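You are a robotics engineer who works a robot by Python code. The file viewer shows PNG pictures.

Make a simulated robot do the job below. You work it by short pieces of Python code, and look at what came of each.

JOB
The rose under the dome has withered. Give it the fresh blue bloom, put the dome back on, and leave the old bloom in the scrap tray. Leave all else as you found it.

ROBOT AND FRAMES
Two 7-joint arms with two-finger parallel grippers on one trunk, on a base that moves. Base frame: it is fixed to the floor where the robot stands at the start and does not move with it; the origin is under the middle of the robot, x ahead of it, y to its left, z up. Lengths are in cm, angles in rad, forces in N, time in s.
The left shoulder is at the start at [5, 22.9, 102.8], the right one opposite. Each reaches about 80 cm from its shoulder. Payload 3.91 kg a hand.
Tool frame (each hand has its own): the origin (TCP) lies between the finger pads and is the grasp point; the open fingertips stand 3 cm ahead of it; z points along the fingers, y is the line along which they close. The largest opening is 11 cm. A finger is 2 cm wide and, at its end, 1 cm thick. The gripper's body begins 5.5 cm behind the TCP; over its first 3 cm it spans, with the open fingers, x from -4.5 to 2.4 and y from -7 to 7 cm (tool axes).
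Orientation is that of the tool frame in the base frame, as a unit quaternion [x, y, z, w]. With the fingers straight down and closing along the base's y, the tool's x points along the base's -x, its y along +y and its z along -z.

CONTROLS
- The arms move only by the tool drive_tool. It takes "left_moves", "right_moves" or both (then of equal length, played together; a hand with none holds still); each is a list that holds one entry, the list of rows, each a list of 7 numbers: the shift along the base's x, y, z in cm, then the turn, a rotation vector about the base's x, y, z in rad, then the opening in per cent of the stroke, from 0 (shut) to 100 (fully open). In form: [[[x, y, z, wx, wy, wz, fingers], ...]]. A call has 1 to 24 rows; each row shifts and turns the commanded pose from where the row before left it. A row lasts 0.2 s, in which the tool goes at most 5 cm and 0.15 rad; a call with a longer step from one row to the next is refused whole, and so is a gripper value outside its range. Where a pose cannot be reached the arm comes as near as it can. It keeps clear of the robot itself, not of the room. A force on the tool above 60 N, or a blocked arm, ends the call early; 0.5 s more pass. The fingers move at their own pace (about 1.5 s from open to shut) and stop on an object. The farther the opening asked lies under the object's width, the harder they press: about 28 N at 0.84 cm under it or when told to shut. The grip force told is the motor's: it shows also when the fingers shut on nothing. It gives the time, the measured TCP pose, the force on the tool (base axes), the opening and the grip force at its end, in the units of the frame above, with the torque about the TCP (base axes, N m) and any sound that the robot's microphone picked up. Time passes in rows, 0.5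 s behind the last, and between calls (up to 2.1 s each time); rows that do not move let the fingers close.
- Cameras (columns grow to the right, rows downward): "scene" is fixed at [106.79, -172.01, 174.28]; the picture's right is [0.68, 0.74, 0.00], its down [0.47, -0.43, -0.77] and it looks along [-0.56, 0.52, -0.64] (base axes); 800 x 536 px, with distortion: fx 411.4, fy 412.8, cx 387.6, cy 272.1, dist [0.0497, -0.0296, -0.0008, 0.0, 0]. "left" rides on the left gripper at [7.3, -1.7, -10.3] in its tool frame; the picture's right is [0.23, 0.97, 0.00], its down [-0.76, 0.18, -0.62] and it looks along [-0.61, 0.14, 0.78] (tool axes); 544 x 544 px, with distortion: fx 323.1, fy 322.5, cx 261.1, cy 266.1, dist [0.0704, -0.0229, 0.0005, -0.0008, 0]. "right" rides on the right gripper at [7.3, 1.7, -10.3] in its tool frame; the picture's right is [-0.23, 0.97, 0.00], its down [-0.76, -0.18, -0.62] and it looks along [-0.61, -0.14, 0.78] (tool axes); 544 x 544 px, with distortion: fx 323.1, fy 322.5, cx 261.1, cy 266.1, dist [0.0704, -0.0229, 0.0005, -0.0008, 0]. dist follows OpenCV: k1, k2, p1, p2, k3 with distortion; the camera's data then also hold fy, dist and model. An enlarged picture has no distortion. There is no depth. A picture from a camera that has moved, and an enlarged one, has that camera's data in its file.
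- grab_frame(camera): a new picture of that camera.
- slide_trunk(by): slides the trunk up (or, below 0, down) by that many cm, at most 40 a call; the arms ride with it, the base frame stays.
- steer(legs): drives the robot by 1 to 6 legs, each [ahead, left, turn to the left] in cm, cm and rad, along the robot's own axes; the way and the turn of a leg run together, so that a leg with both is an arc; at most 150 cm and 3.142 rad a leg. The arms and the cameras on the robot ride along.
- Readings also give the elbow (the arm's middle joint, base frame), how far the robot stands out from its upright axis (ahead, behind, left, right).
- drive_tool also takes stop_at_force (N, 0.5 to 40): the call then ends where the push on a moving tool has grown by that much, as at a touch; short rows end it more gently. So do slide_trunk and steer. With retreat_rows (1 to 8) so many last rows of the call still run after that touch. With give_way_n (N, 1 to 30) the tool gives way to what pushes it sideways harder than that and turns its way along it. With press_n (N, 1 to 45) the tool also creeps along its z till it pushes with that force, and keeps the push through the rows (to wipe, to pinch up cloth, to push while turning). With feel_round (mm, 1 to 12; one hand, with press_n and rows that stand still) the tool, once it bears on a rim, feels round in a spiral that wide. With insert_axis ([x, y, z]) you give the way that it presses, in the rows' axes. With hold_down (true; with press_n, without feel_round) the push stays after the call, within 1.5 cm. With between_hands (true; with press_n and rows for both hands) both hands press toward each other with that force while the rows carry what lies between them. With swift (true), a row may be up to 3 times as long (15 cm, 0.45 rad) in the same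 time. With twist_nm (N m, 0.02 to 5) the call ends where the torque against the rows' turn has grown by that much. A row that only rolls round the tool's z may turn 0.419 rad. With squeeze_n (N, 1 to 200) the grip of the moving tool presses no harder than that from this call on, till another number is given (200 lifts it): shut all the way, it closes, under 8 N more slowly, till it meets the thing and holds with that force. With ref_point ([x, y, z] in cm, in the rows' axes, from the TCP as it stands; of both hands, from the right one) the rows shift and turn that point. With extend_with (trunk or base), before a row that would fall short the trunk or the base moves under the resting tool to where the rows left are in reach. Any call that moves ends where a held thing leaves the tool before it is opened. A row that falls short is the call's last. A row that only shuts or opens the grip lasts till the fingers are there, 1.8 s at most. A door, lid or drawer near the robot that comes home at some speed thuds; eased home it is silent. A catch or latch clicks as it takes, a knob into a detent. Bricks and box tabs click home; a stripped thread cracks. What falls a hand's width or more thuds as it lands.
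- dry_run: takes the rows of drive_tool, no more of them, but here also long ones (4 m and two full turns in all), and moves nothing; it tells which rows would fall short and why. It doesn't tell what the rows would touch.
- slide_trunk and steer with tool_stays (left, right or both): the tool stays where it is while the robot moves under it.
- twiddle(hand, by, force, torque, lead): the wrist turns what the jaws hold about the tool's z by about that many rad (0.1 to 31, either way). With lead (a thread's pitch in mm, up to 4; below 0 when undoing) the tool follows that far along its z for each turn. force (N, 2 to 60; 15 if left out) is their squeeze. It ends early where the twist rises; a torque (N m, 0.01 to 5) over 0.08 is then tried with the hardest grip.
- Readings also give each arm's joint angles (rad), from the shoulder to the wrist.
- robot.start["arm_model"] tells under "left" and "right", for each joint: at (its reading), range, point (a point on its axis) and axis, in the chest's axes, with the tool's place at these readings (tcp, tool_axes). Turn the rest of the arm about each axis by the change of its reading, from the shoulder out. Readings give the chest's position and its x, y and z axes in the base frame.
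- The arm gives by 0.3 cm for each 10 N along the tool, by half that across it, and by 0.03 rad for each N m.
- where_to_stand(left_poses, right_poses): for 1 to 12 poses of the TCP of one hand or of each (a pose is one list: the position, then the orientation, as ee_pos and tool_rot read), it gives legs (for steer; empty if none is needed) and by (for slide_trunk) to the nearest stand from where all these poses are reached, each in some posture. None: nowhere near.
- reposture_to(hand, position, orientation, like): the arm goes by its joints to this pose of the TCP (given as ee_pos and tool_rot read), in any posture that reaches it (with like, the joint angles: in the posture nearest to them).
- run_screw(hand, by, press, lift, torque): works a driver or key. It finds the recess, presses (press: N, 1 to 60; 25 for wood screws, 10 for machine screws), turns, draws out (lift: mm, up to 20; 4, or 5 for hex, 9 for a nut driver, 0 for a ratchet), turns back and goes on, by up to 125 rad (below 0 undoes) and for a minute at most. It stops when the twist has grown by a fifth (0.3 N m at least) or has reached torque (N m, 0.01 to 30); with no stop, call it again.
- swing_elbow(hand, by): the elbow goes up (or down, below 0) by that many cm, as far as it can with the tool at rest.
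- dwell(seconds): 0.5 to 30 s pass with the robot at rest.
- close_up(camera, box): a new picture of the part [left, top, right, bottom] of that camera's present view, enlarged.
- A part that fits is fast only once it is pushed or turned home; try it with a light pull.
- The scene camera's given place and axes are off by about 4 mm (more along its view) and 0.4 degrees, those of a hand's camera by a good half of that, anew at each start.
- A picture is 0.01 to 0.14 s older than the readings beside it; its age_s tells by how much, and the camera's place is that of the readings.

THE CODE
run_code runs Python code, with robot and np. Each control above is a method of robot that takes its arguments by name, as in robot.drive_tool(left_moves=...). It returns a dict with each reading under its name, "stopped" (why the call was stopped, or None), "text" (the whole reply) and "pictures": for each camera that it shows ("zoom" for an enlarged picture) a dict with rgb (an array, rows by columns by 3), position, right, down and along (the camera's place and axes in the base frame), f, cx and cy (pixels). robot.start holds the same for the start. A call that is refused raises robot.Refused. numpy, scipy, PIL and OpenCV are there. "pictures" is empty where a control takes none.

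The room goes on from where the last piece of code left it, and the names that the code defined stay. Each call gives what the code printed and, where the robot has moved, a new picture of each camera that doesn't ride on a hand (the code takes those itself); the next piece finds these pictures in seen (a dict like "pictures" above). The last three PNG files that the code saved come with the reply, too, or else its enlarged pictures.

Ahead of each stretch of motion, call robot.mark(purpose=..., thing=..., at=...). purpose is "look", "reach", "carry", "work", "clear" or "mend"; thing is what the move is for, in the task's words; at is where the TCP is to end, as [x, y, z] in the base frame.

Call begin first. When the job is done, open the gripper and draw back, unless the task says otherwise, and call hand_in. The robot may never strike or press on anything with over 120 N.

Request:
begin()

```text
The code runs in /workdir/runs/start0.
clock: 0.0
left_ee_pos: [48.03, 2.93, 103.73]
left_tool_rot: [0.0, 1.0, 0.0, 0.0]
left_contact_force: [-0.1, 0.1, 0.4]
left_torque: [-0.01, 0.0, -0.03]
left_grip_width: 11.0
left_grip_force: 0.0
left_joint angles: [1.864, 0.208, -1.346, 1.272, -1.368, 1.922, -2.009]
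left_elbow: [34.2, 27.56, 112.2]
right_ee_pos: [36.04, -35.92, 107.91]
right_tool_rot: [0.0, 1.0, 0.0, 0.001]
right_contact_force: [-0.5, -0.9, 0.4]
right_torque: [-0.01, 0.03, 0.0]
right_grip_width: 11.01
right_grip_force: 0.1
right_joint angles: [2.498, 1.175, -1.902, 1.784, -1.103, 2.011, -2.485]
right_elbow: [13.62, -50.76, 113.24]
trunk travel left (down, up): [-24.8, 25.5]
robot x, y, heading: [-0.02, -0.0, -0.001]
stands out: [52.5, 29.5, 34.2, 57.4]
chest position: [-0.02, -0.04, 102.69]
chest axes: [[1.0, 0.0, 0.0], [0.0, 1.0, 0.0], [0.0, 0.0, 1.0]]
at 0 s; pictures: scene
```

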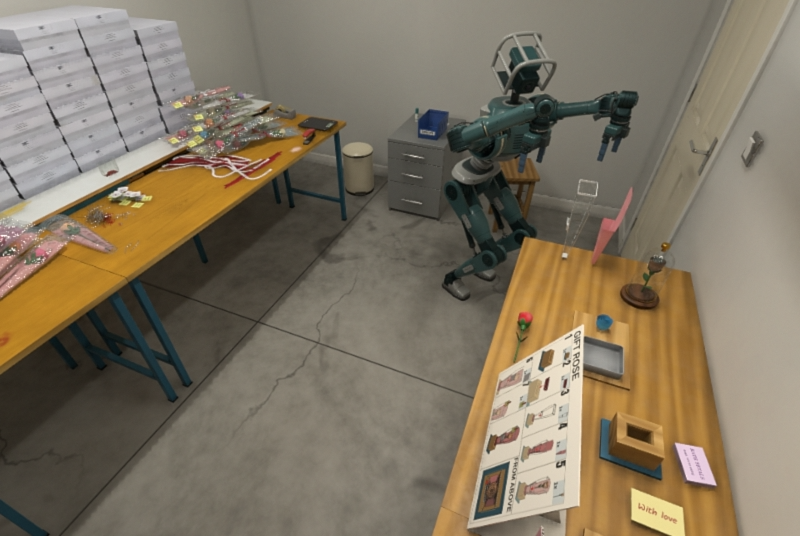

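```python
from PIL import Image
import os, json
print(robot.start.keys())
print(robot.start['arm_model'])
def sv(p,name): Image.fromarray(p['rgb']).save(name)
z1=robot.close_up(camera='scene',box=[600,220,700,320]); print(z1['text']); 
print({k:v for k,v in z1['pictures']['zoom'].items() if k!='rgb'}, z1['pictures']['zoom']['rgb'].shape)
sv(z1['pictures']['zoom'],'z1.png')
z2=robot.close_up(camera='scene',box=[555,295,655,395]); sv(z2['pictures']['zoom'],'z2.png')
z3=robot.close_up(camera='scene',box=[450,160,780,536]); sv(z3['pictures']['zoom'],'z3.png')
```

```text
dict_keys(['stopped', 'text', 'clock', 'left_ee_pos', 'left_tool_rot', 'left_contact_force', 'left_torque', 'left_grip_width', 'left_grip_force', 'left_joint angles', 'left_elbow', 'right_ee_pos', 'right_tool_rot', 'right_contact_force', 'right_torque', 'right_grip_width', 'right_grip_force', 'right_joint angles', 'right_elbow', 'trunk travel left (down, up)', 'robot x, y, heading', 'stands out', 'chest position', 'chest axes', 'pictures', 'arm_model'])
{'left': {'at': [1.86314, 0.20839, -1.34495, 1.272, -1.36781, 1.92126, -2.00905], 'range': [[-1.15192, 2.96706], [-0.40143, 2.56563], [-2.56563, 2.56563], [0.03491, 2.51327], [-2.86234, 2.86234], [-2.00713, 2.00713], [-3.00197, 3.00197]], 'point': [[5.0, 16.46, 0.0], [5.0, 22.9, 0.0], [13.71, 24.82, 2.62], [34.3, 27.41, 9.29], [39.84, 20.2, 12.96], [47.98, 2.85, 19.97], [47.98, 2.85, 14.47]], 'axis': [[0.0, -1.0, 0.0], [-0.2882, 0.0, 0.9576], [-0.9368, -0.2069, -0.282], [0.3252, -0.219, -0.9199], [-0.3987, 0.8504, -0.3434], [0.9054, 0.4245, 0.0], [0.0, 0.0001, 1.0]], 'slides': [False, False, False, False, False, False, False], 'tcp': [47.98, 2.85, 0.97], 'tool_axes': [[-1.0, -0.0002, 0.0], [-0.0002, 1.0, -0.0001], [0.0, -0.0001, -1.0]]}, 'right': {'at': [2.49704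, 1.17496, -1.90206, 1.78442, -1.1034, 2.00992, -2.48535], 'range': [[-1.15192, 2.96706], [-0.40143, 2.56563], [-2.56563, 2.56563], [0.03491, 2.51327], [-2.86234, 2.86234], [-2.00713, 2.00713], [-3.00197, 3.00197]], 'point': [[5.0, -16.46, 0.0], [5.0, -22.9, 0.0], [7.15, -31.48, 2.87], [13.75, -50.77, 10.56], [21.42, -47.12, 15.46], [36.05, -35.87, 24.13], [36.05, -35.86, 18.63]], 'axis': [[0.0, -1.0, 0.0], [0.7994, 0.0, -0.6008], [0.2317, -0.9227, 0.3082], [-0.5756, 0.1254, 0.8081], [0.7173, 0.5519, 0.4253], [-0.6099, 0.7925, 0.0002], [0.0, 0.0002, -1.0]], 'slides': [False, False, False, False, False, False, False], 'tcp': [36.05, -35.86, 5.13], 'tool_axes': [[-1.0, 0.0004, 0.0], [0.0004, 1.0, 0.0002], [0.0, 0.0002, -1.0]]}}
5.45 times; it has an f, cx and cy of its own
{'position': array([ 106.79, -172.01,  174.28]), 'right': array([0.6772, 0.7358, 0.    ]), 'down': array([ 0.4724, -0.4347, -0.7667]), 'along': array([-0.5642,  0.5192, -0.642 ]), 'f': 2244.1, 'cx': -1009.2, 'cy': 279.4, 'age_s': 0.098} (538, 800, 3)
at 0 s; pictures: z1.png, z2.png, z3.png
```

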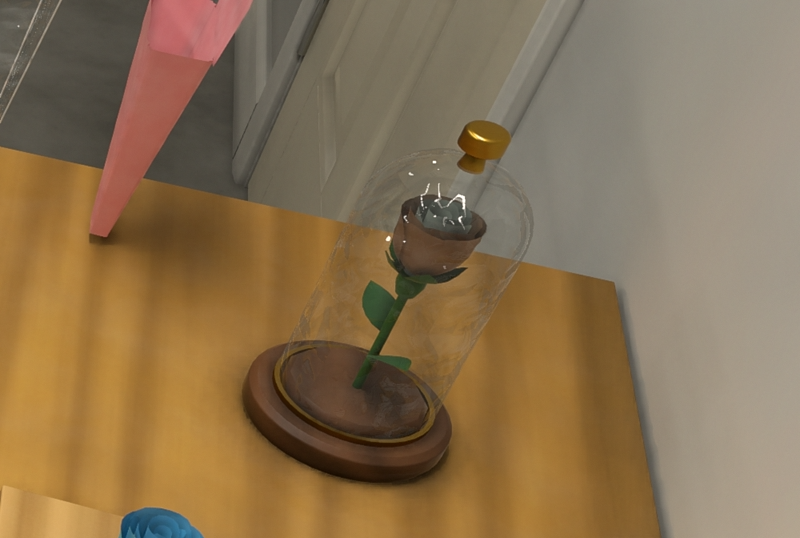

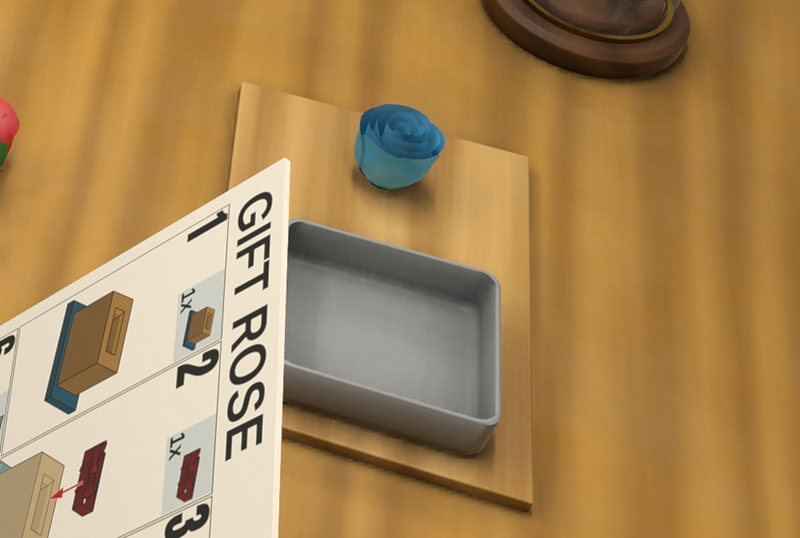

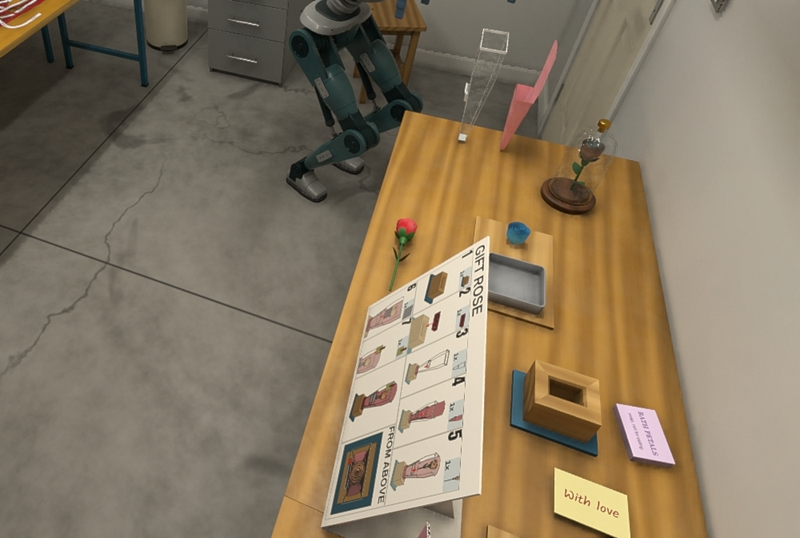

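```python
L0=robot.grab_frame(camera='left')['pictures']['left']; R0=robot.grab_frame(camera='right')['pictures']['right']
S0=robot.grab_frame(camera='scene')['pictures']['scene']
for p in (L0,R0,S0): print({k:v for k,v in p.items() if k!='rgb'})
sv(L0,'l.png'); sv(R0,'r.png')
z=robot.close_up(camera='scene',box=[430,20,700,300]); sv(z['pictures']['zoom'],'z3.png')
```

```text
{'position': array([ 40.71,   1.05, 114.11]), 'right': array([-0.2279,  0.9737,  0.0024]), 'down': array([0.7624, 0.177 , 0.6225]), 'along': array([ 0.6057,  0.1437, -0.7827]), 'f': 323.1, 'cx': 261.1, 'cy': 266.1, 'fy': 322.5, 'dist': array([ 0.0704, -0.0229,  0.0005, -0.0008,  0.    ]), 'model': 'radial', 'age_s': 0.032}
{'position': array([ 28.8 , -34.11, 118.17]), 'right': array([0.2275, 0.9738, 0.    ]), 'down': array([ 0.76  , -0.1776,  0.6253]), 'along': array([ 0.6089, -0.1422, -0.7804]), 'f': 323.1, 'cx': 261.1, 'cy': 266.1, 'fy': 322.5, 'dist': array([ 0.0704, -0.0229,  0.0005, -0.0008,  0.    ]), 'model': 'radial', 'age_s': 0.029}
{'position': array([ 106.79, -172.01,  174.28]), 'right': array([0.6772, 0.7358, 0.    ]), 'down': array([ 0.4724, -0.4347, -0.7667]), 'along': array([-0.5642,  0.5192, -0.642 ]), 'f': 411.4, 'cx': 387.6, 'cy': 272.1, 'fy': 412.8, 'dist': array([ 0.0497, -0.0296, -0.0008,  0.    ,  0.    ]), 'model': 'radial', 'age_s': 0.098}
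at 0 s; pictures: l.png, r.png, z3.png
```

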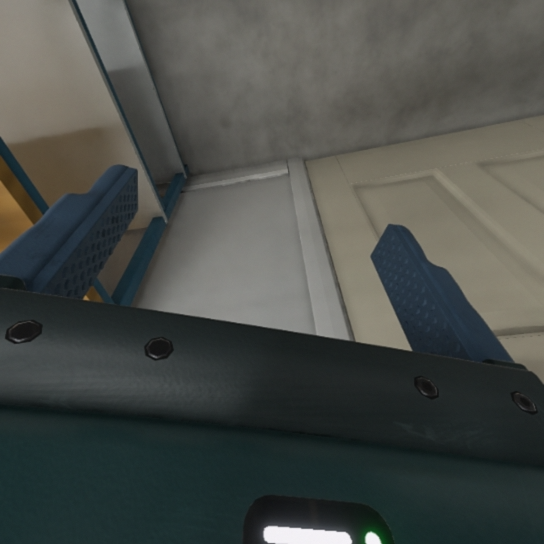

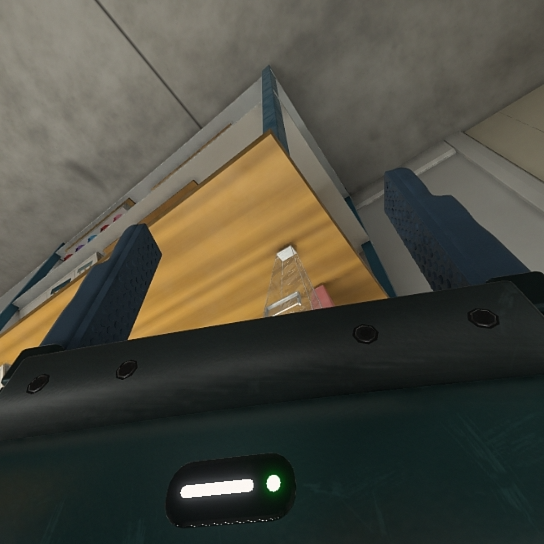

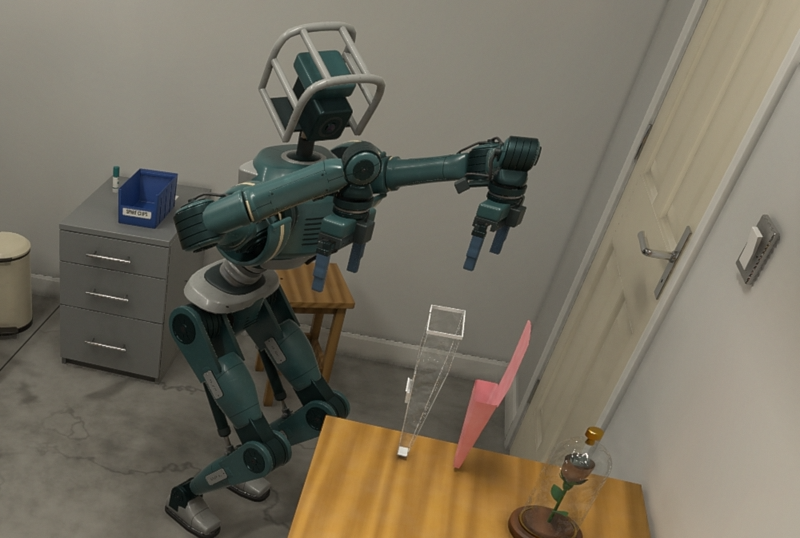

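```python
import cv2
from scipy.spatial.transform import Rotation as Rot
np.set_printoptions(precision=3,suppress=True)
def ray(p,u,v):
    if 'dist' in p and p['dist'] is not None:
        K=np.array([[p['f'],0,p['cx']],[0,p.get('fy',p['f']),p['cy']],[0,0,1]])
        x,y=cv2.undistortPoints(np.array([[[u,v]]],float),K,np.array(p['dist'],float))[0,0]
    else:
        x=(u-p['cx'])/p['f']; y=(v-p['cy'])/p.get('fy',p['f'])
    d=np.array(p['along'])+x*np.array(p['right'])+y*np.array(p['down'])
    return np.array(p['position'],float), d/np.linalg.norm(d)
def proj(p,X):
    X=np.atleast_2d(np.array(X,float))-p['position']
    c=np.stack([X@p['right'],X@p['down'],X@p['along']],1)
    K=np.array([[p['f'],0,p['cx']],[0,p.get('fy',p['f']),p['cy']],[0,0,1]])
    d=np.array(p['dist'],float) if 'dist' in p else np.zeros(5)
    return cv2.projectPoints(c,np.zeros(3),np.zeros(3),K,d)[0][:,0]
def onz(p,u,v,z):
    o,d=ray(p,u,v); return o+d*(z-o[2])/d[2]
def tri(*obs):
    A=np.zeros((3,3));b=np.zeros(3);rs=[ray(*o) for o in obs]
    for o,d in rs:
        M=np.eye(3)-np.outer(d,d);A+=M;b+=M@o
    X=np.linalg.solve(A,b)
    return X,[round(float(np.linalg.norm(np.cross(X-o,d))),2) for o,d in rs]
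Z3=z['pictures']['zoom']; Z1=z1['pictures']['zoom']; Z2=z2['pictures']['zoom']; Zw=z3['pictures']['zoom']
print(tri((Z3,326,418),(R0,271,133)))
print(tri((Z3,402,452),(R0,287,253)))
zr=robot.close_up(camera='right',box=[180,100,400,320])['pictures']['zoom']; sv(zr,'z1.png')
zs=robot.close_up(camera='scene',box=[510,165,650,275])['pictures']['zoom']; sv(zs,'z2.png')
```

```text
(array([ 41.838, -35.59 ,  74.997]), [0.35, 0.35])
(array([ 59.795, -36.894,  76.669]), [0.28, 0.28])
at 0 s; pictures: z1.png, z2.png
```

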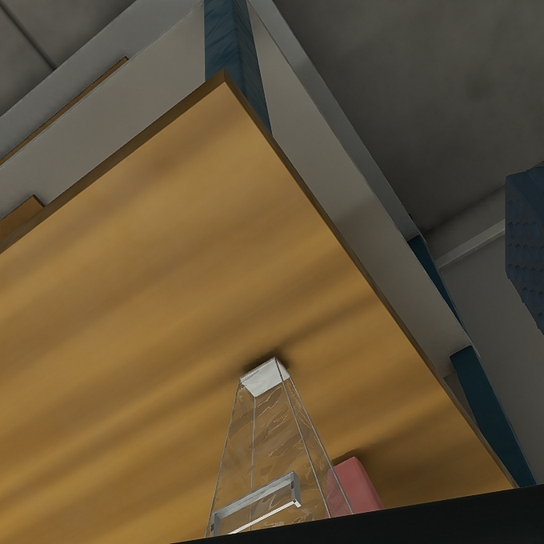

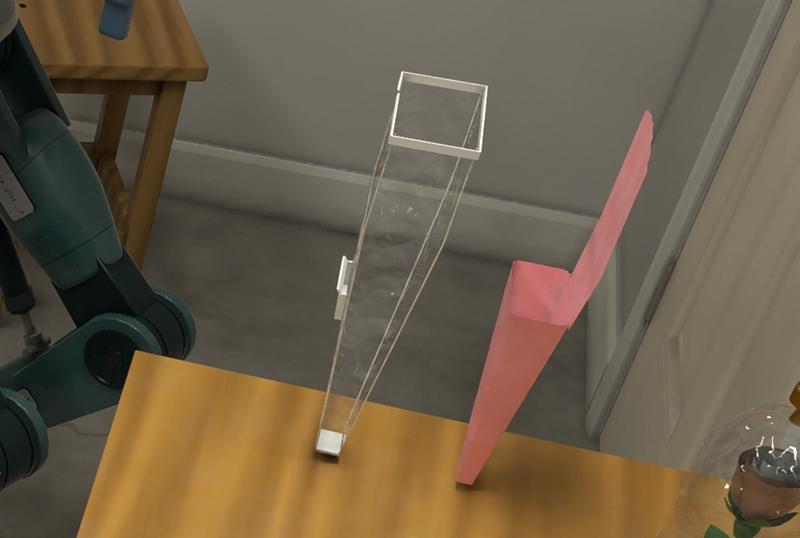

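```python
print(tri((zs,136,350),(zr,225,81)))
T=75
for n,p,u,v in [('corner',zs,136,350),('far corner',Z1,614,281),('front edge',S0,433,535),('back edge',S0,738,535),('dome base c',Z1,348,420),('stem foot',Z1,357,387),('bloom',Z2,392,185),('board1',Z2,242,83),('board2',Z2,528,157),('board3',Z2,531,510),('tray',Z2,480,455),('sleeve',zs,328,455),('pink',zs,465,487),('red rose',S0,525,322),('sign bl',S0,468,527),('sign tl',S0,499,373),('box',S0,632,455)]:
    print(n,onz(p,u,v,T))
def topview(p,z,x0,x1,y0,y1,s):
    xs=np.arange(x1,x0,-1/s); ys=np.arange(y1,y0,-1/s)
    X,Y=np.meshgrid(xs,ys,indexing='ij')
    P=np.stack([X.ravel(),Y.ravel(),np.full(X.size,z)],1)
    uv=proj(p,P).reshape(*X.shape,2).astype(np.float32)
    im=cv2.remap(p['rgb'],uv[...,0],uv[...,1],cv2.INTER_CUBIC)
    for x in range(int(np.ceil(x0/20))*20,int(x1)+1,20):
        r=int((x1-x)*s); cv2.line(im,(0,r),(im.shape[1],r),(255,255,255),1); cv2.putText(im,'x%d'%x,(2,r-2),0,.4,(255,255,0))
    for y in range(int(np.ceil(y0/20))*20,int(y1)+1,20):
        c=int((y1-y)*s); cv2.line(im,(c,0),(c,im.shape[0]),(255,255,255),1); cv2.putText(im,'y%d'%y,(c+2,12),0,.4,(255,255,0))
    return im
Image.fromarray(topview(Zw,75,20,160,-150,30,5)).save('z1.png')
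Image.fromarray(topview(S0,0,-120,160,-200,120,3)).save('z2.png')
```

```text
(array([ 41.702, -35.599,  75.763]), [0.37, 0.37])
corner [ 41.449 -34.223  75.   ]
far corner [95.351 -9.603 75.   ]
front edge [  89.671 -143.191   75.   ]
back edge [133.183 -95.714  75.   ]
dome base c [ 88.799 -37.203  75.   ]
stem foot [ 87.882 -33.597  75.   ]
bloom [ 87.074 -60.393  75.   ]
board1 [ 76.796 -59.032  75.   ]
board2 [ 91.554 -52.204  75.   ]
board3 [102.407 -76.861  75.   ]
tray [ 99.116 -75.448  75.   ]
sleeve [ 59.889 -35.499  75.   ]
pink [ 69.179 -31.366  75.   ]
red rose [ 68.6   -75.834  75.   ]
sign bl [  93.718 -136.54    75.   ]
sign tl [ 74.794 -98.713  75.   ]
box [110.571 -94.785  75.   ]
at 0 s; pictures: z1.png, z2.png
```

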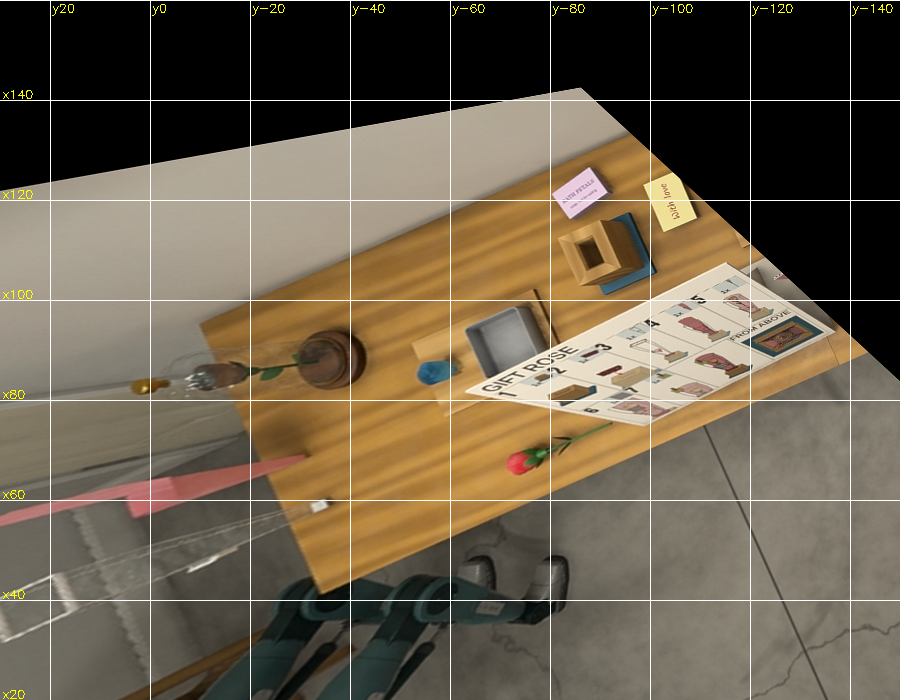

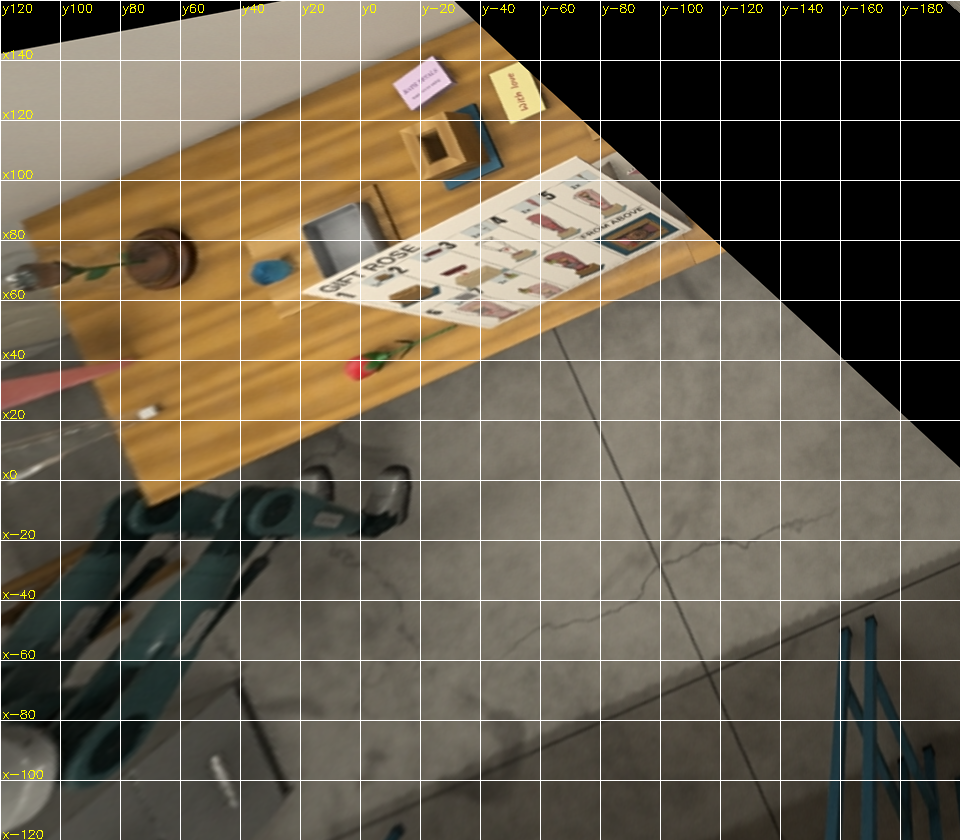

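```python
za=robot.close_up(camera='scene',box=[635,238,685,283])['pictures']['zoom']; sv(za,'z1.png')
zb=robot.close_up(camera='scene',box=[612,270,670,315])['pictures']['zoom']; sv(zb,'z2.png')
zc=robot.close_up(camera='scene',box=[585,308,625,340])['pictures']['zoom']; sv(zc,'z3.png')
print(za['f'],zb['f'],zc['f'])
```

```text
4993.3 4993.3 6443.8
at 0 s; pictures: z1.png, z2.png, z3.png
```

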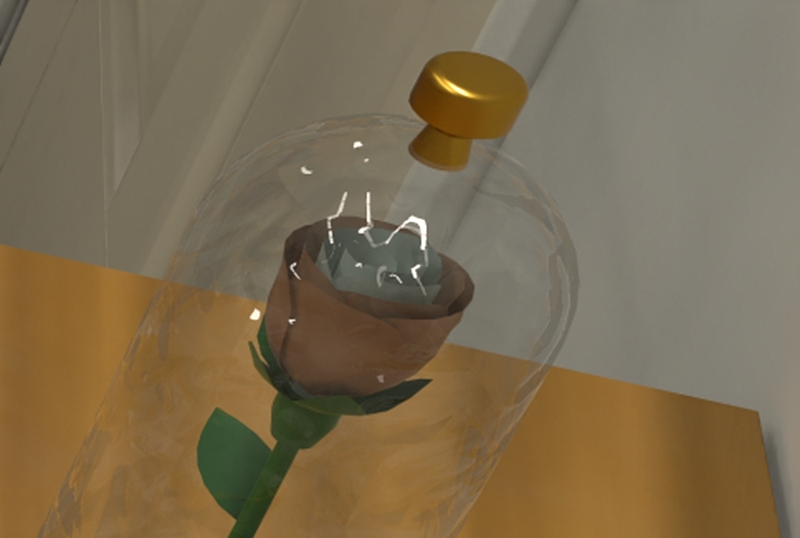

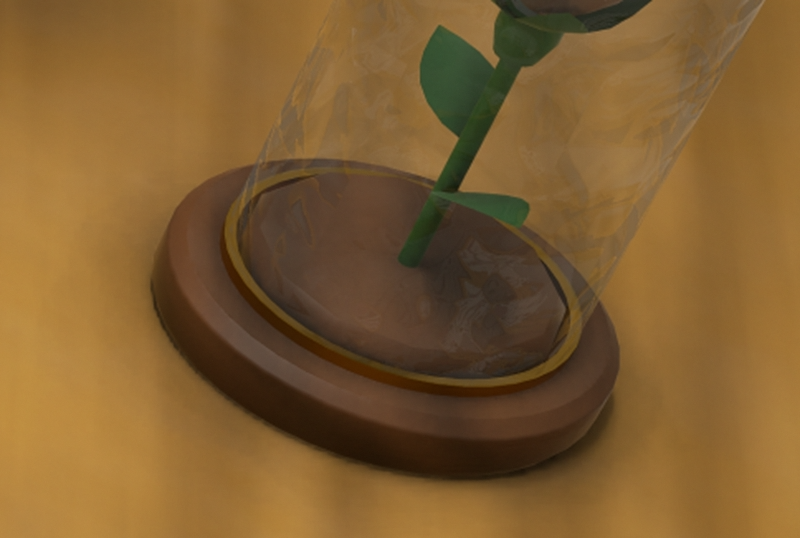

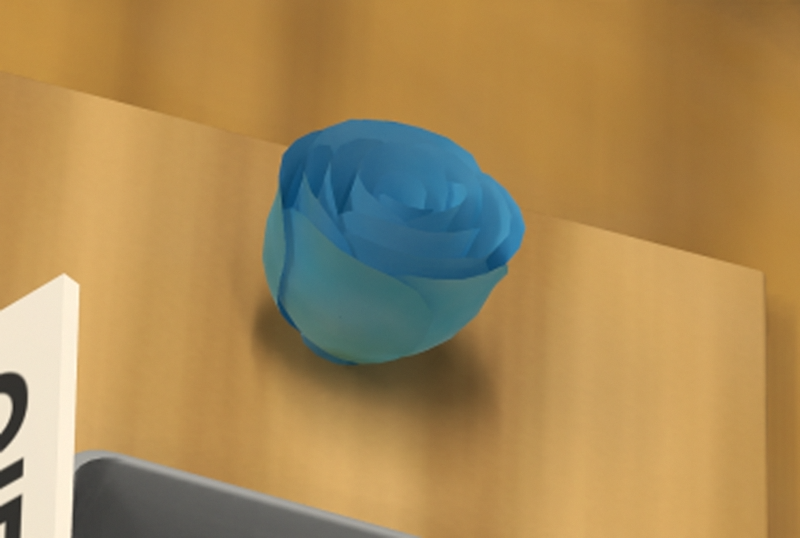

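```python
from scipy.optimize import least_squares
def circ(p,pts,z):
    P=np.array([onz(p,u,v,z)[:2] for u,v in pts])
    r=least_squares(lambda a:np.linalg.norm(P-a[:2],axis=1)-a[2],[*P.mean(0),3])
    return r.x, np.abs(r.fun).max()
def onaxis(p,u,v,xy):
    o,d=ray(p,u,v); t=(np.array(xy)-o[:2])@d[:2]/(d[:2]@d[:2]); X=o+t*d
    return X, np.linalg.norm(X[:2]-xy)
T=75.3
c,e=circ(zb,[(152,295),(175,350),(240,408),(320,448),(400,470),(480,477),(550,462),(590,430)],T); print('base bottom',c,e)
for zz in (77,77.5,78,78.5): print(zz,circ(zb,[(224,230),(250,290),(320,347),(400,378),(470,387),(540,374),(580,325),(560,265),(330,168),(260,180)],zz))
xy=c[:2]
for n,p,u,v in [('stem foot',zb,408,261),('calyx bottom',za,289,441),('calyx top',za,308,402),('bloom top',za,379,265),('knob neck',za,439,153),('knob top',za,476,75),('knob bottom',za,465,110)]:
    print(n,onaxis(p,u,v,xy))
print('knob dia',120/za['f']*((np.array([*xy,98])-za['position'])@za['along']),'bloom dia',195/za['f']*((np.array([*xy,92])-za['position'])@za['along']))
print('sleeve',onaxis(zs,440,113,[59.9,-35.9])); print('pink',onaxis(zs,545,293,[69.2,-31.7]),onaxis(zs,648,112,[73,-30]))
th=np.arctan2(-9.603+34.223,95.351-41.449); th2=np.arctan2(89.671-41.449,143.191-34.223); print(th,th2)
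zd=robot.close_up(camera='scene',box=[440,300,660,536])['pictures']['zoom']; sv(zd,'z1.png')
```

```text
base bottom [ 88.412 -37.861   5.869] 0.08025237977903732
77 (array([ 88.313, -37.052,   4.648]), np.float64(0.13335479162768138))
77.5 (array([ 88.408, -37.746,   4.624]), np.float64(0.1326693744405265))
78 (array([ 88.503, -38.44 ,   4.6  ]), np.float64(0.1319839571494139))
78.5 (array([ 88.598, -39.133,   4.576]), np.float64(0.13129853993832707))
stem foot (array([ 88.426, -37.859,  78.113]), np.float64(0.014367620825196945))
calyx bottom (array([ 88.351, -37.869,  85.592]), np.float64(0.06092542519822286))
calyx top (array([ 88.316, -37.874,  86.968]), np.float64(0.09616150386266899))
bloom top (array([ 88.284, -37.878,  91.71 ]), np.float64(0.12892274014367477))
knob neck (array([ 88.298, -37.877,  95.452]), np.float64(0.11514261626069335))
knob top (array([ 88.212, -37.888,  97.934]), np.float64(0.2012933797415557))
knob bottom (array([ 88.362, -37.868,  96.881]), np.float64(0.050579943388073534))
knob dia 3.099939497888367 bloom dia 5.187831259699943
sleeve (array([ 59.62 , -35.997, 105.326]), np.float64(0.2964567868640142))
pink (array([ 69.319, -31.668,  93.174]), np.float64(0.1234248880477456)) (array([ 70.739, -30.576, 107.853]), np.float64(2.3332009661730964))
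0.428457043808789 0.4166275347536893
at 0 s; pictures: z1.png
```

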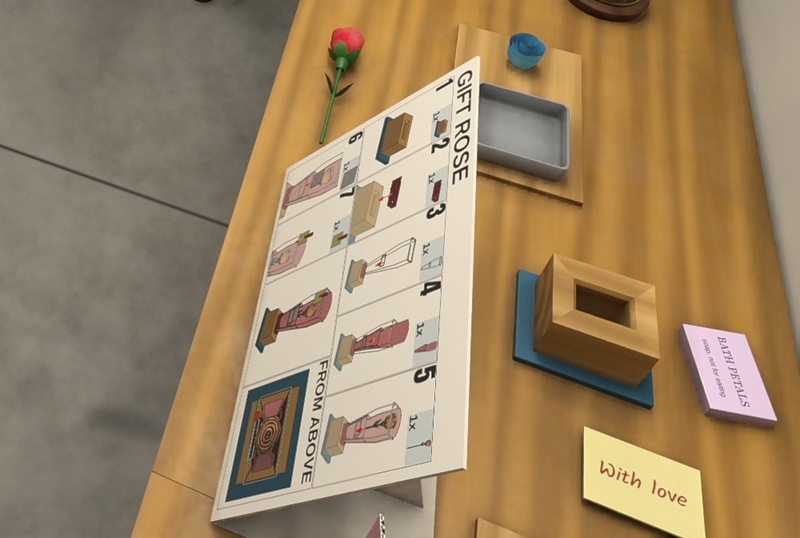

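```python
TH=0.423; C0=np.array([41.6,-34.8]); U=np.array([np.cos(TH),np.sin(TH),0]); V=np.array([-np.sin(TH),np.cos(TH),0]); Zv=np.array([0,0,1.])
def toT(X): X=np.array(X,float); d=X[:2]-C0; return np.array([d@U[:2],d@V[:2],*X[2:]])
def frT(u,v,z): return np.array([*(C0+u*U[:2]+v*V[:2]),z])
def onplane(p,u,v,P,n):
    o,d=ray(p,u,v); return o+d*((np.array(P)-o)@n)/(d@n)
Y=np.array([0,1.,0])
for n,u,v,y in [('r knee',258,459,-17),('r knee front',290,452,-12),('l knee front',350,405,12),('toe',220,533,-11),('hip',185,328,-19),('chest front',330,240,0),('pelvis',281,285,0)]:
    print(n,onplane(Z3,u,v,[0,y,0],Y))
bl=onz(zd,286,171,T); br=onz(zd,212,520,T); print(toT(bl),toT(br))
print('sign top',toT(onplane(zd,478,57,bl,V)),toT(onplane(zd,466,469,br,V)))
for n,X in [('dome',[88.4,-37.9,T]),('sleeve',[59.7,-36,T]),('pink',[69.2,-31.7,T])]: print(n,toT(X))
for n,p,u,v,zz in [('bloom top',zc,403,195,80.6),('board',Z2,242,83,76.1),('board',Z2,528,157,76.1),('board',Z2,532,503,76.1),('tray',Z2,292,220,79.3),('tray',Z2,500,276,79.3),('tray',Z2,498,426,79.3),('red',zd,347,40,78),('red end',zd,321,142,76),('box',zd,553,254,82)]:
    X=onz(p,u,v,zz); print(n,X,toT(X))
zr2=robot.close_up(camera='right',box=[0,40,330,370])['pictures']['zoom']; sv(zr2,'z1.png')
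ze=robot.close_up(camera='scene',box=[420,140,560,310])['pictures']['zoom']; sv(ze,'z2.png')
```

```text
r knee [ 17.536 -17.     39.918]
r knee front [ 23.627 -12.     43.153]
l knee front [25.534 12.    48.091]
toe [  6.125 -11.      0.616]
hip [-10.323 -19.     69.014]
chest front [15.04   0.    95.759]
pelvis [ 4.309  0.    80.306]
[  4.114 -72.595  75.3  ] [   5.732 -114.557   75.3  ]
sign top [ 19.001 -72.595 102.384] [  20.643 -114.557  102.336]
dome [ 41.403 -22.038  75.3  ]
sleeve [16.012 -8.524 75.3  ]
pink [26.44  -8.503 75.3  ]
bloom top [ 86.634 -62.144  80.6  ] [ 29.84  -43.421  80.6  ]
board [ 77.128 -60.284  76.1  ] [ 21.936 -37.822  76.1  ]
board [ 91.723 -53.531  76.1  ] [ 38.016 -37.656  76.1  ]
board [102.309 -77.459  76.1  ] [ 37.847 -63.82   76.1  ]
tray [ 85.369 -71.868  79.3  ] [ 24.695 -51.767  79.3  ]
tray [ 95.005 -67.325  79.3  ] [ 35.346 -51.581  79.3  ]
tray [ 99.284 -77.205  79.3  ] [ 35.193 -62.347  79.3  ]
red [ 68.686 -76.861  78.   ] [  7.433 -49.472  78.   ]
red end [ 75.745 -92.843  76.   ] [  7.309 -66.944  76.   ]
box [103.201 -91.98   82.   ] [ 32.699 -77.427  82.   ]
at 0 s; pictures: z1.png, z2.png
```

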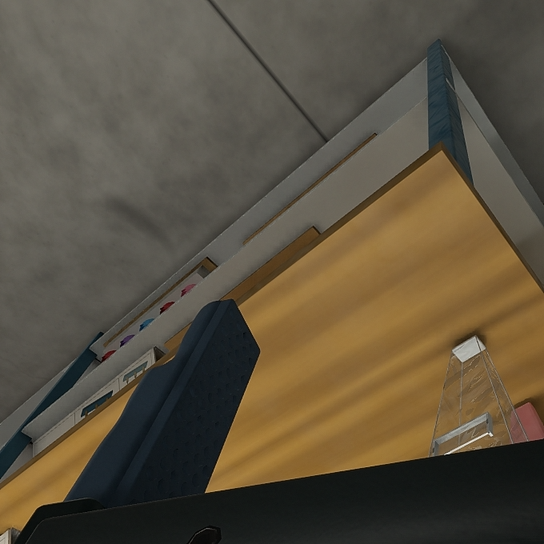

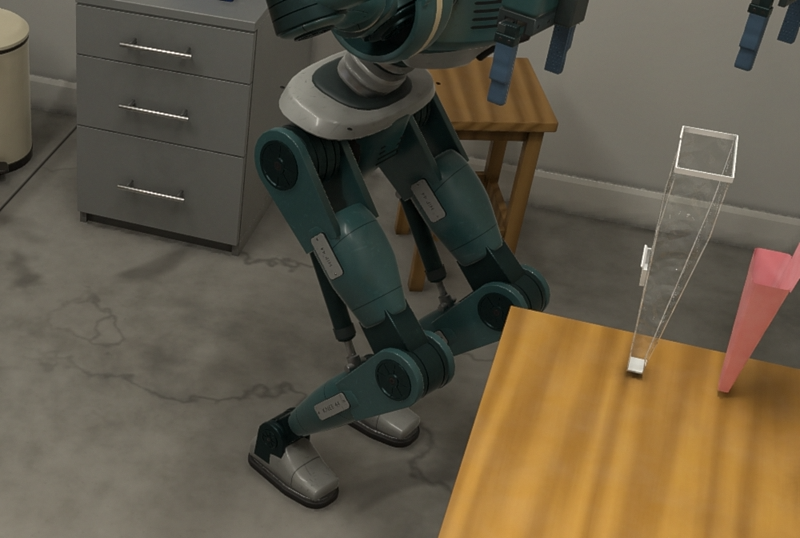

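```python
print('toe R',onz(ze,315,511,0),onz(ze,339,494,0),'toe L',onz(ze,399,447,0),onz(ze,420,432,0),'heel R',onz(ze,251,466,0))
for yk in (-13,-15,-17,-19):
    k=onplane(ze,392,378,[0,yk,0],Y); o,d=ray(ze,493,312); kl=o+d*(k[2]-o[2])/d[2]
    print(yk,'knee',k,'left knee',kl,'hip',onplane(ze,279,165,[0,yk,0],Y),'ankle',onplane(ze,270,440,[0,yk,0],Y))
AM=robot.start['arm_model']
def fk(hand,q):
    m=AM[hand]; R=np.eye(3); t=np.zeros(3); pts=[]
    for i in range(7):
        p=np.array(m['point'][i]); a=np.array(m['axis'][i]); a=a/np.linalg.norm(a)
        pts.append(R@p+t)
        Ri=Rot.from_rotvec(a*(q[i]-m['at'][i])).as_matrix()
        t=R@(p-Ri@p)+t; R=R@Ri
    return R@np.array(m['tcp'])+t, R@np.array(m['tool_axes']).T, np.array(pts)
def ori(az,tilt,roll=0):
    # fingers lean from straight down toward azimuth az (base frame); camera on the robot's side
    return Rot.from_rotvec([0,0,az])*Rot.from_rotvec([0,-tilt,0])*Rot.from_quat([0,1,0,0])*Rot.from_rotvec([0,0,roll])
def pose(P,R): return [*map(float,P),*map(float,R.as_quat())]
r=robot.where_to_stand(left_poses=[pose(frT(41.4,-22,91),ori(TH,0)),pose(frT(30,-43.4,80),ori(TH,0)),pose(frT(30,-57,81),ori(TH,0))],right_poses=[pose(frT(41.4,-22,84),ori(TH+.7,1.05))])
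print(r['text'])
```

```text
toe R [  5.008 -16.394   0.   ] [ 5.126 -9.295  0.   ] toe L [ 4.604 10.503  0.   ] [ 4.684 17.452  0.   ] heel R [-11.791 -15.744   0.   ]
-13 knee [ 13.759 -13.     35.54 ] left knee [14.358 16.347 35.54 ] hip [-15.279 -13.     64.566] ankle [-10.01  -13.      6.346]
-15 knee [ 14.929 -15.     37.285] left knee [15.521 13.978 37.285] hip [-13.744 -15.     65.946] ankle [ -8.541 -15.      8.458]
-17 knee [ 16.099 -17.     39.03 ] left knee [16.683 11.609 39.03 ] hip [-12.208 -17.     67.326] ankle [ -7.072 -17.     10.57 ]
-19 knee [ 17.269 -19.     40.775] left knee [17.846  9.24  40.775] hip [-10.673 -19.     68.706] ankle [ -5.603 -19.     12.683]
legs: None
by: None
at 0 s; pictures: scene
```

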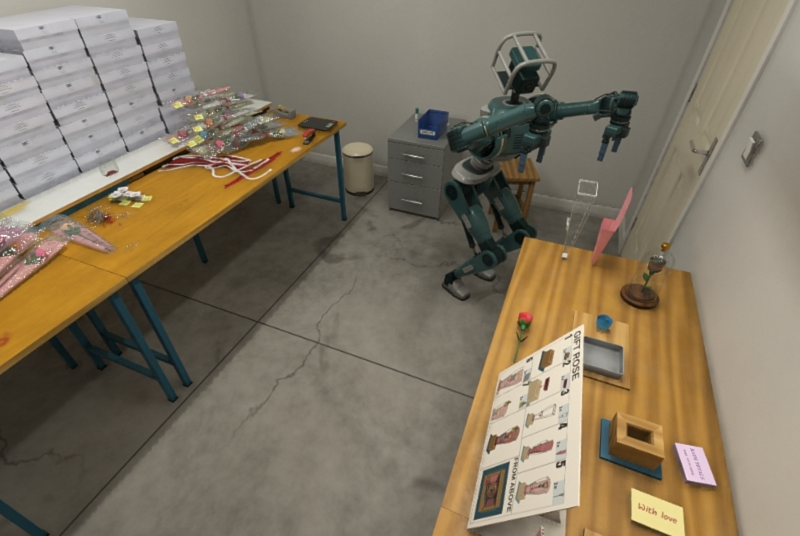

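```python
def brief(r,h=None):
    print('stopped:',r['stopped'],'clock',r['clock'])
    for hh in ([h] if h else ['left','right']):
        print(hh,'pos',r[hh+'_ee_pos'],'T',toT(r[hh+'_ee_pos']),'rot',r[hh+'_tool_rot'],'F',r[hh+'_contact_force'],'tq',r[hh+'_torque'],'w',r[hh+'_grip_width'],'gf',r[hh+'_grip_force'],'elbowT',toT(r[hh+'_elbow']))
robot.mark(purpose='reach',thing='dome',at=[88.3,-37.9,99.3])
r=robot.slide_trunk(by=20); print(r['text'])
ze2=robot.close_up(camera='scene',box=[420,140,560,310])['pictures']['zoom']; sv(ze2,'z2.png')
zr3=robot.close_up(camera='right',box=[0,40,400,370])['pictures']['zoom']; sv(zr3,'z1.png')
```

```text
clock: 3.0
left_ee_pos: [48.0, 2.89, 123.58]
left_tool_rot: [0.0, 1.0, 0.0, 0.0]
left_contact_force: [0.0, -0.8, 0.8]
left_torque: [0.04, 0.0, 0.0]
left_grip_width: 11.0
left_grip_force: 0.1
left_joint angles: [1.862, 0.211, -1.347, 1.276, -1.368, 1.918, -2.007]
left_elbow: [34.39, 27.47, 132.2]
right_ee_pos: [36.14, -35.83, 127.65]
right_tool_rot: [0.0, 1.0, 0.0, 0.001]
right_contact_force: [-0.4, -0.9, -0.6]
right_torque: [0.02, -0.01, 0.01]
right_grip_width: 11.01
right_grip_force: 0.1
right_joint angles: [2.503, 1.176, -1.911, 1.787, -1.103, 2.005, -2.487]
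right_elbow: [13.79, -50.72, 133.16]
trunk travel left (down, up): [-44.8, 5.5]
robot x, y, heading: [-0.02, -0.0, -0.001]
stands out: [52.5, 29.5, 34.2, 57.4]
chest position: [0.03, 0.01, 122.78]
chest axes: [[1.0, 0.0, -0.0002], [0.0, 1.0, 0.0001], [0.0002, -0.0001, 1.0]]
at 3 s; pictures: scene, z2.png, z1.png
```

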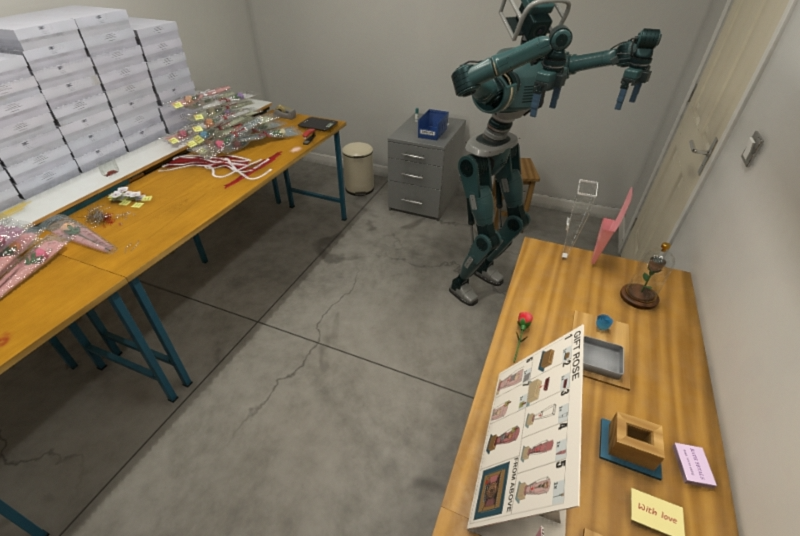

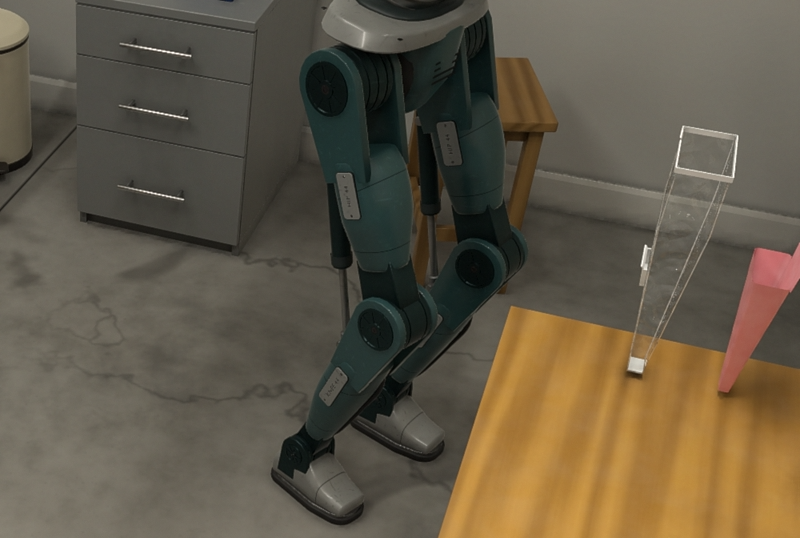

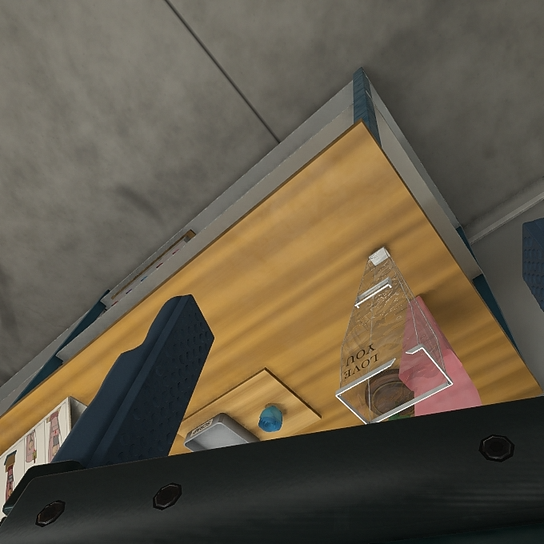

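```python
print('toe',onz(ze2,340,526,0),onz(ze2,364,510,0),'knee',onplane(ze2,376,328,[0,-18.3,0],Y),'knee front',onplane(ze2,405,335,[0,-17.5,0],Y),onplane(ze2,437,315,[0,-8.5,0],Y))
print('leg foot',toT(onz(zr3,362,67,0)),toT(onz(zr2,438,39,0)))
for a,b in [((362,122),(441,149)),((352,104),(427,95)),((354,80),(428,57))]:
    X,e=tri((zr3,*a),(zr2,*b)); print(toT(X),e)
for zz in (15,45,50): print(zz,toT(onz(zr3,352,104,zz)),toT(onz(zr3,354,80,zz)))
print('edge',toT(onz(zr3,362,122,T)),toT(onz(zr3,100,320,T)))
X,e=tri((zr3,270,420),(zc,390,240)); print('blue',X,toT(X),e)
# reach from the planned stand, tried in the present robot frame
st=frT(-16.5,-23.5,0)
def rel(P): d=np.array(P)-st; return np.array([d@U,d@V,d[2]])
def rowto(cur,curR,P,R,g): return [*(np.array(P)-cur),*(R*curR.inv()).as_rotvec(),g]
for hand,pts in [('left',[(41.4,-22,99.3),(41.4,-22,117),(42,-2,117)]),('right',[(41.4,-22,100),(41.4,-22,91),(30,-57,95),(30,-57,80),(30,-43.4,80)])]:
    cur=np.array(r[hand+'_ee_pos']); cR=Rot.from_quat(r[hand+'_tool_rot']); rows=[]
    for p in pts:
        P=rel(frT(*p)); R=ori(0,0); rows.append([float(x) for x in rowto(cur,cR,P,R,100)]); cur=P;cR=R
    print(hand,robot.dry_run(**{hand+'_moves':[rows]})['text'])
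```

```text
toe [ 10.797 -16.092   0.   ] [11.167 -9.298  0.   ] knee [ 12.18  -18.3    47.852] knee front [ 17.201 -17.5    48.754] [17.085 -8.5   48.295]
leg foot [ 1.917 -1.254  0.   ] [ 2.061 -1.534  0.   ]
[-0.783 -0.843 76.029] [0.04, 0.04]
[ 2.666 -4.874 33.673] [0.18, 0.18]
[ 1.583 -3.62  13.446] [0.04, 0.04]
15 [ 5.083 -6.943 15.   ] [ 1.398 -3.532 15.   ]
45 [ 1.04  -3.852 45.   ] [-1.747 -1.272 45.   ]
50 [ 0.366 -3.337 50.   ] [-2.271 -0.896 50.   ]
edge [-0.679 -0.953 75.3  ] [ -3.196 -53.757  75.3  ]
blue [ 86.496 -63.198  79.8  ] [ 29.282 -44.324  79.8  ] [0.58, 0.58]
left every row is in reach
right right hand would fall short: row 1 (row 1: the arm would meet the other arm; short by 3.9 cm and 0.0 rad; another posture of the arm reaches the last pose; with extend_with the robot looks for a place from which the rows are in reach)
at 3 s; pictures: scene
```

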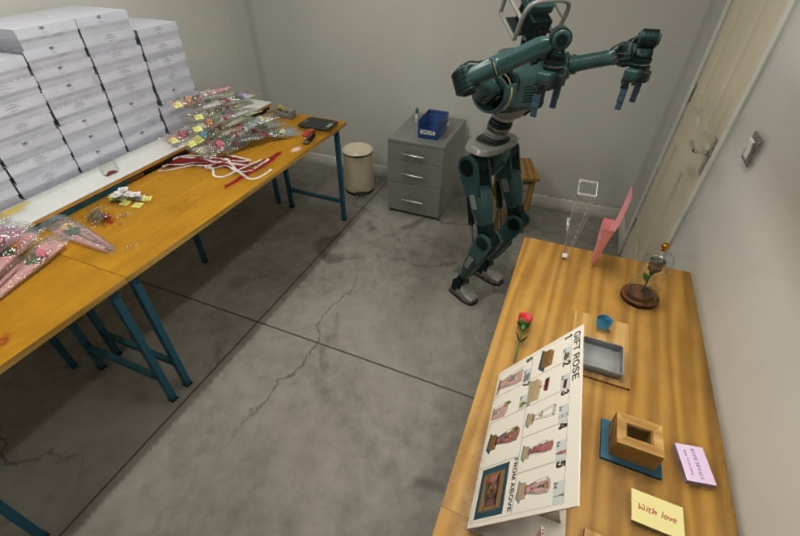

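```python
st=frT(-21,-23,0); th=TH
Vm=np.array([[np.sin(th),-(1-np.cos(th))],[1-np.cos(th),np.sin(th)]])/th
ab=np.linalg.solve(Vm,st[:2]); print(st,ab)
robot.mark(purpose='reach',thing='dome',at=[88.3,-37.9,99.3])
r=robot.steer(legs=[[float(ab[0]),float(ab[1]),th]]); print(r['text']); print(toT([*r['robot x, y, heading'][:2],0]))
L1=robot.grab_frame(camera='left')['pictures']['left']; R1=robot.grab_frame(camera='right')['pictures']['right']
sv(L1,'l.png'); sv(R1,'r.png')
```

```text
[ 31.892 -64.393   0.   ] [ 17.796 -70.175]
clock: 10.9
left_ee_pos: [59.75, -21.55, 123.75]
left_tool_rot: [-0.113, 0.994, 0.0, 0.0]
left_contact_force: [0.8, -0.4, -0.4]
left_torque: [-0.03, -0.02, 0.04]
left_grip_width: 11.0
left_grip_force: 0.0
left_joint angles: [1.862, 0.209, -1.346, 1.274, -1.368, 1.92, -2.009]
left_elbow: [40.94, -0.65, 131.9]
right_ee_pos: [56.81, -62.08, 127.85]
right_tool_rot: [-0.114, 0.993, 0.0, 0.0]
right_contact_force: [-0.4, -0.5, 0.5]
right_torque: [0.0, 0.0, 0.01]
right_grip_width: 11.01
right_grip_force: 0.0
right_joint angles: [2.503, 1.175, -1.911, 1.785, -1.103, 2.007, -2.487]
right_elbow: [38.37, -81.67, 133.57]
trunk travel left (down, up): [-44.8, 5.5]
robot x, y, heading: [13.45, -34.78, 0.226]
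stands out: [52.5, 29.5, 34.2, 57.4]
chest position: [13.64, -35.13, 122.73]
chest axes: [[0.9742, 0.2255, 0.0], [-0.2255, 0.9742, 0.0], [0.0, 0.0, 1.0]]
stops so far: 1
stopped in leg 1: the robot was blocked (the scanner: something stands in the base's way); the commanded pose is now the measured one
[-25.661  11.574   0.   ]
at 11 s; pictures: scene, l.png, r.png
```

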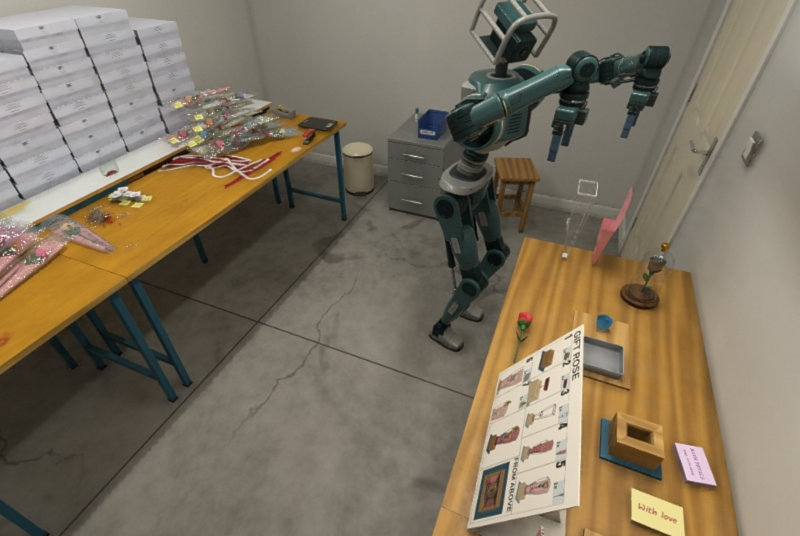

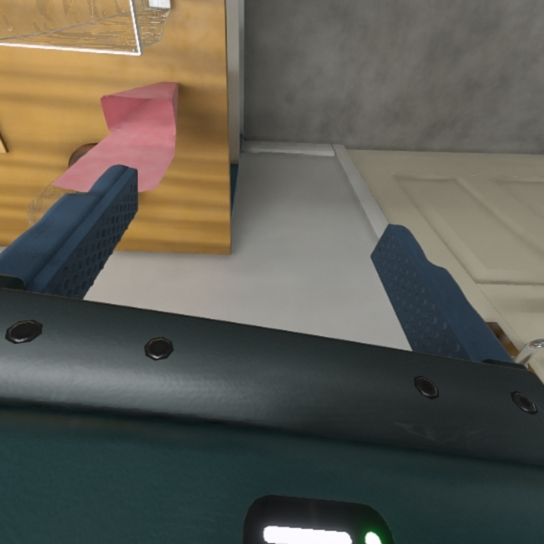

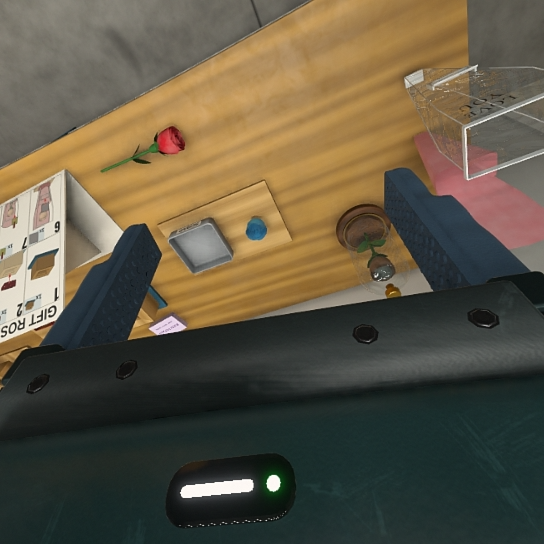

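```python
def stand_of(res,r):
    x,y,h=r['robot x, y, heading']
    if res.get('legs') is None: return None
    for a,b,t in res['legs']:
        M=np.eye(2) if abs(t)<1e-6 else np.array([[np.sin(t),-(1-np.cos(t))],[1-np.cos(t),np.sin(t)]])/t
        d=Rot.from_rotvec([0,0,h]).as_matrix()[:2,:2]@M@[a,b]; x+=d[0];y+=d[1];h+=t
    return toT([x,y,h-TH])
pts=[(41.4,-22,99.3),(41.4,-22,117),(41.4,-22,91),(30,-57,80),(30,-43.4,80),(13,-29,97)]
for tilt in (0,0.35):
    w=robot.where_to_stand(right_poses=[pose(frT(*p),ori(TH,tilt)) for p in pts]); print(w['text'],stand_of(w,r))
    w=robot.where_to_stand(left_poses=[pose(frT(*p),ori(TH,tilt)) for p in pts]); print(w['text'],stand_of(w,r))
w=robot.where_to_stand(right_poses=[pose(frT(48,-40,97),ori(TH,0))]); print(w['text'],stand_of(w,r))
Ra=robot.close_up(camera='right',box=[320,195,425,300])['pictures']['zoom']; sv(Ra,'z1.png')
Rb=robot.close_up(camera='right',box=[150,150,300,300])['pictures']['zoom']; sv(Rb,'z2.png')
La=robot.close_up(camera='left',box=[0,0,260,260])['pictures']['zoom']; sv(La,'z3.png')
```

```text
legs: [[0.0, -22.5, 0.0], [0.0, 0.0, 1.047]]
by: -10.0 [-30.065 -10.491   0.85 ]
legs: [[0.0, -22.5, 0.0], [0.0, 0.0, -1.571]]
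by: -10.0 [-30.065 -10.491  -1.768]
legs: [[0.0, -22.5, 0.0], [0.0, 0.0, 1.571]]
by: -10.0 [-30.065 -10.491   1.374]
legs: [[7.5, -60.0, 0.0], [0.0, 0.0, -1.047]]
by: 0.0 [-30.049 -48.734  -1.244]
legs: [[45.0, 30.0, 0.0], [0.0, 0.0, 0.262]]
by: 0.0 [24.341 32.186  0.065]
at 11 s; pictures: scene, z1.png, z2.png, z3.png
```

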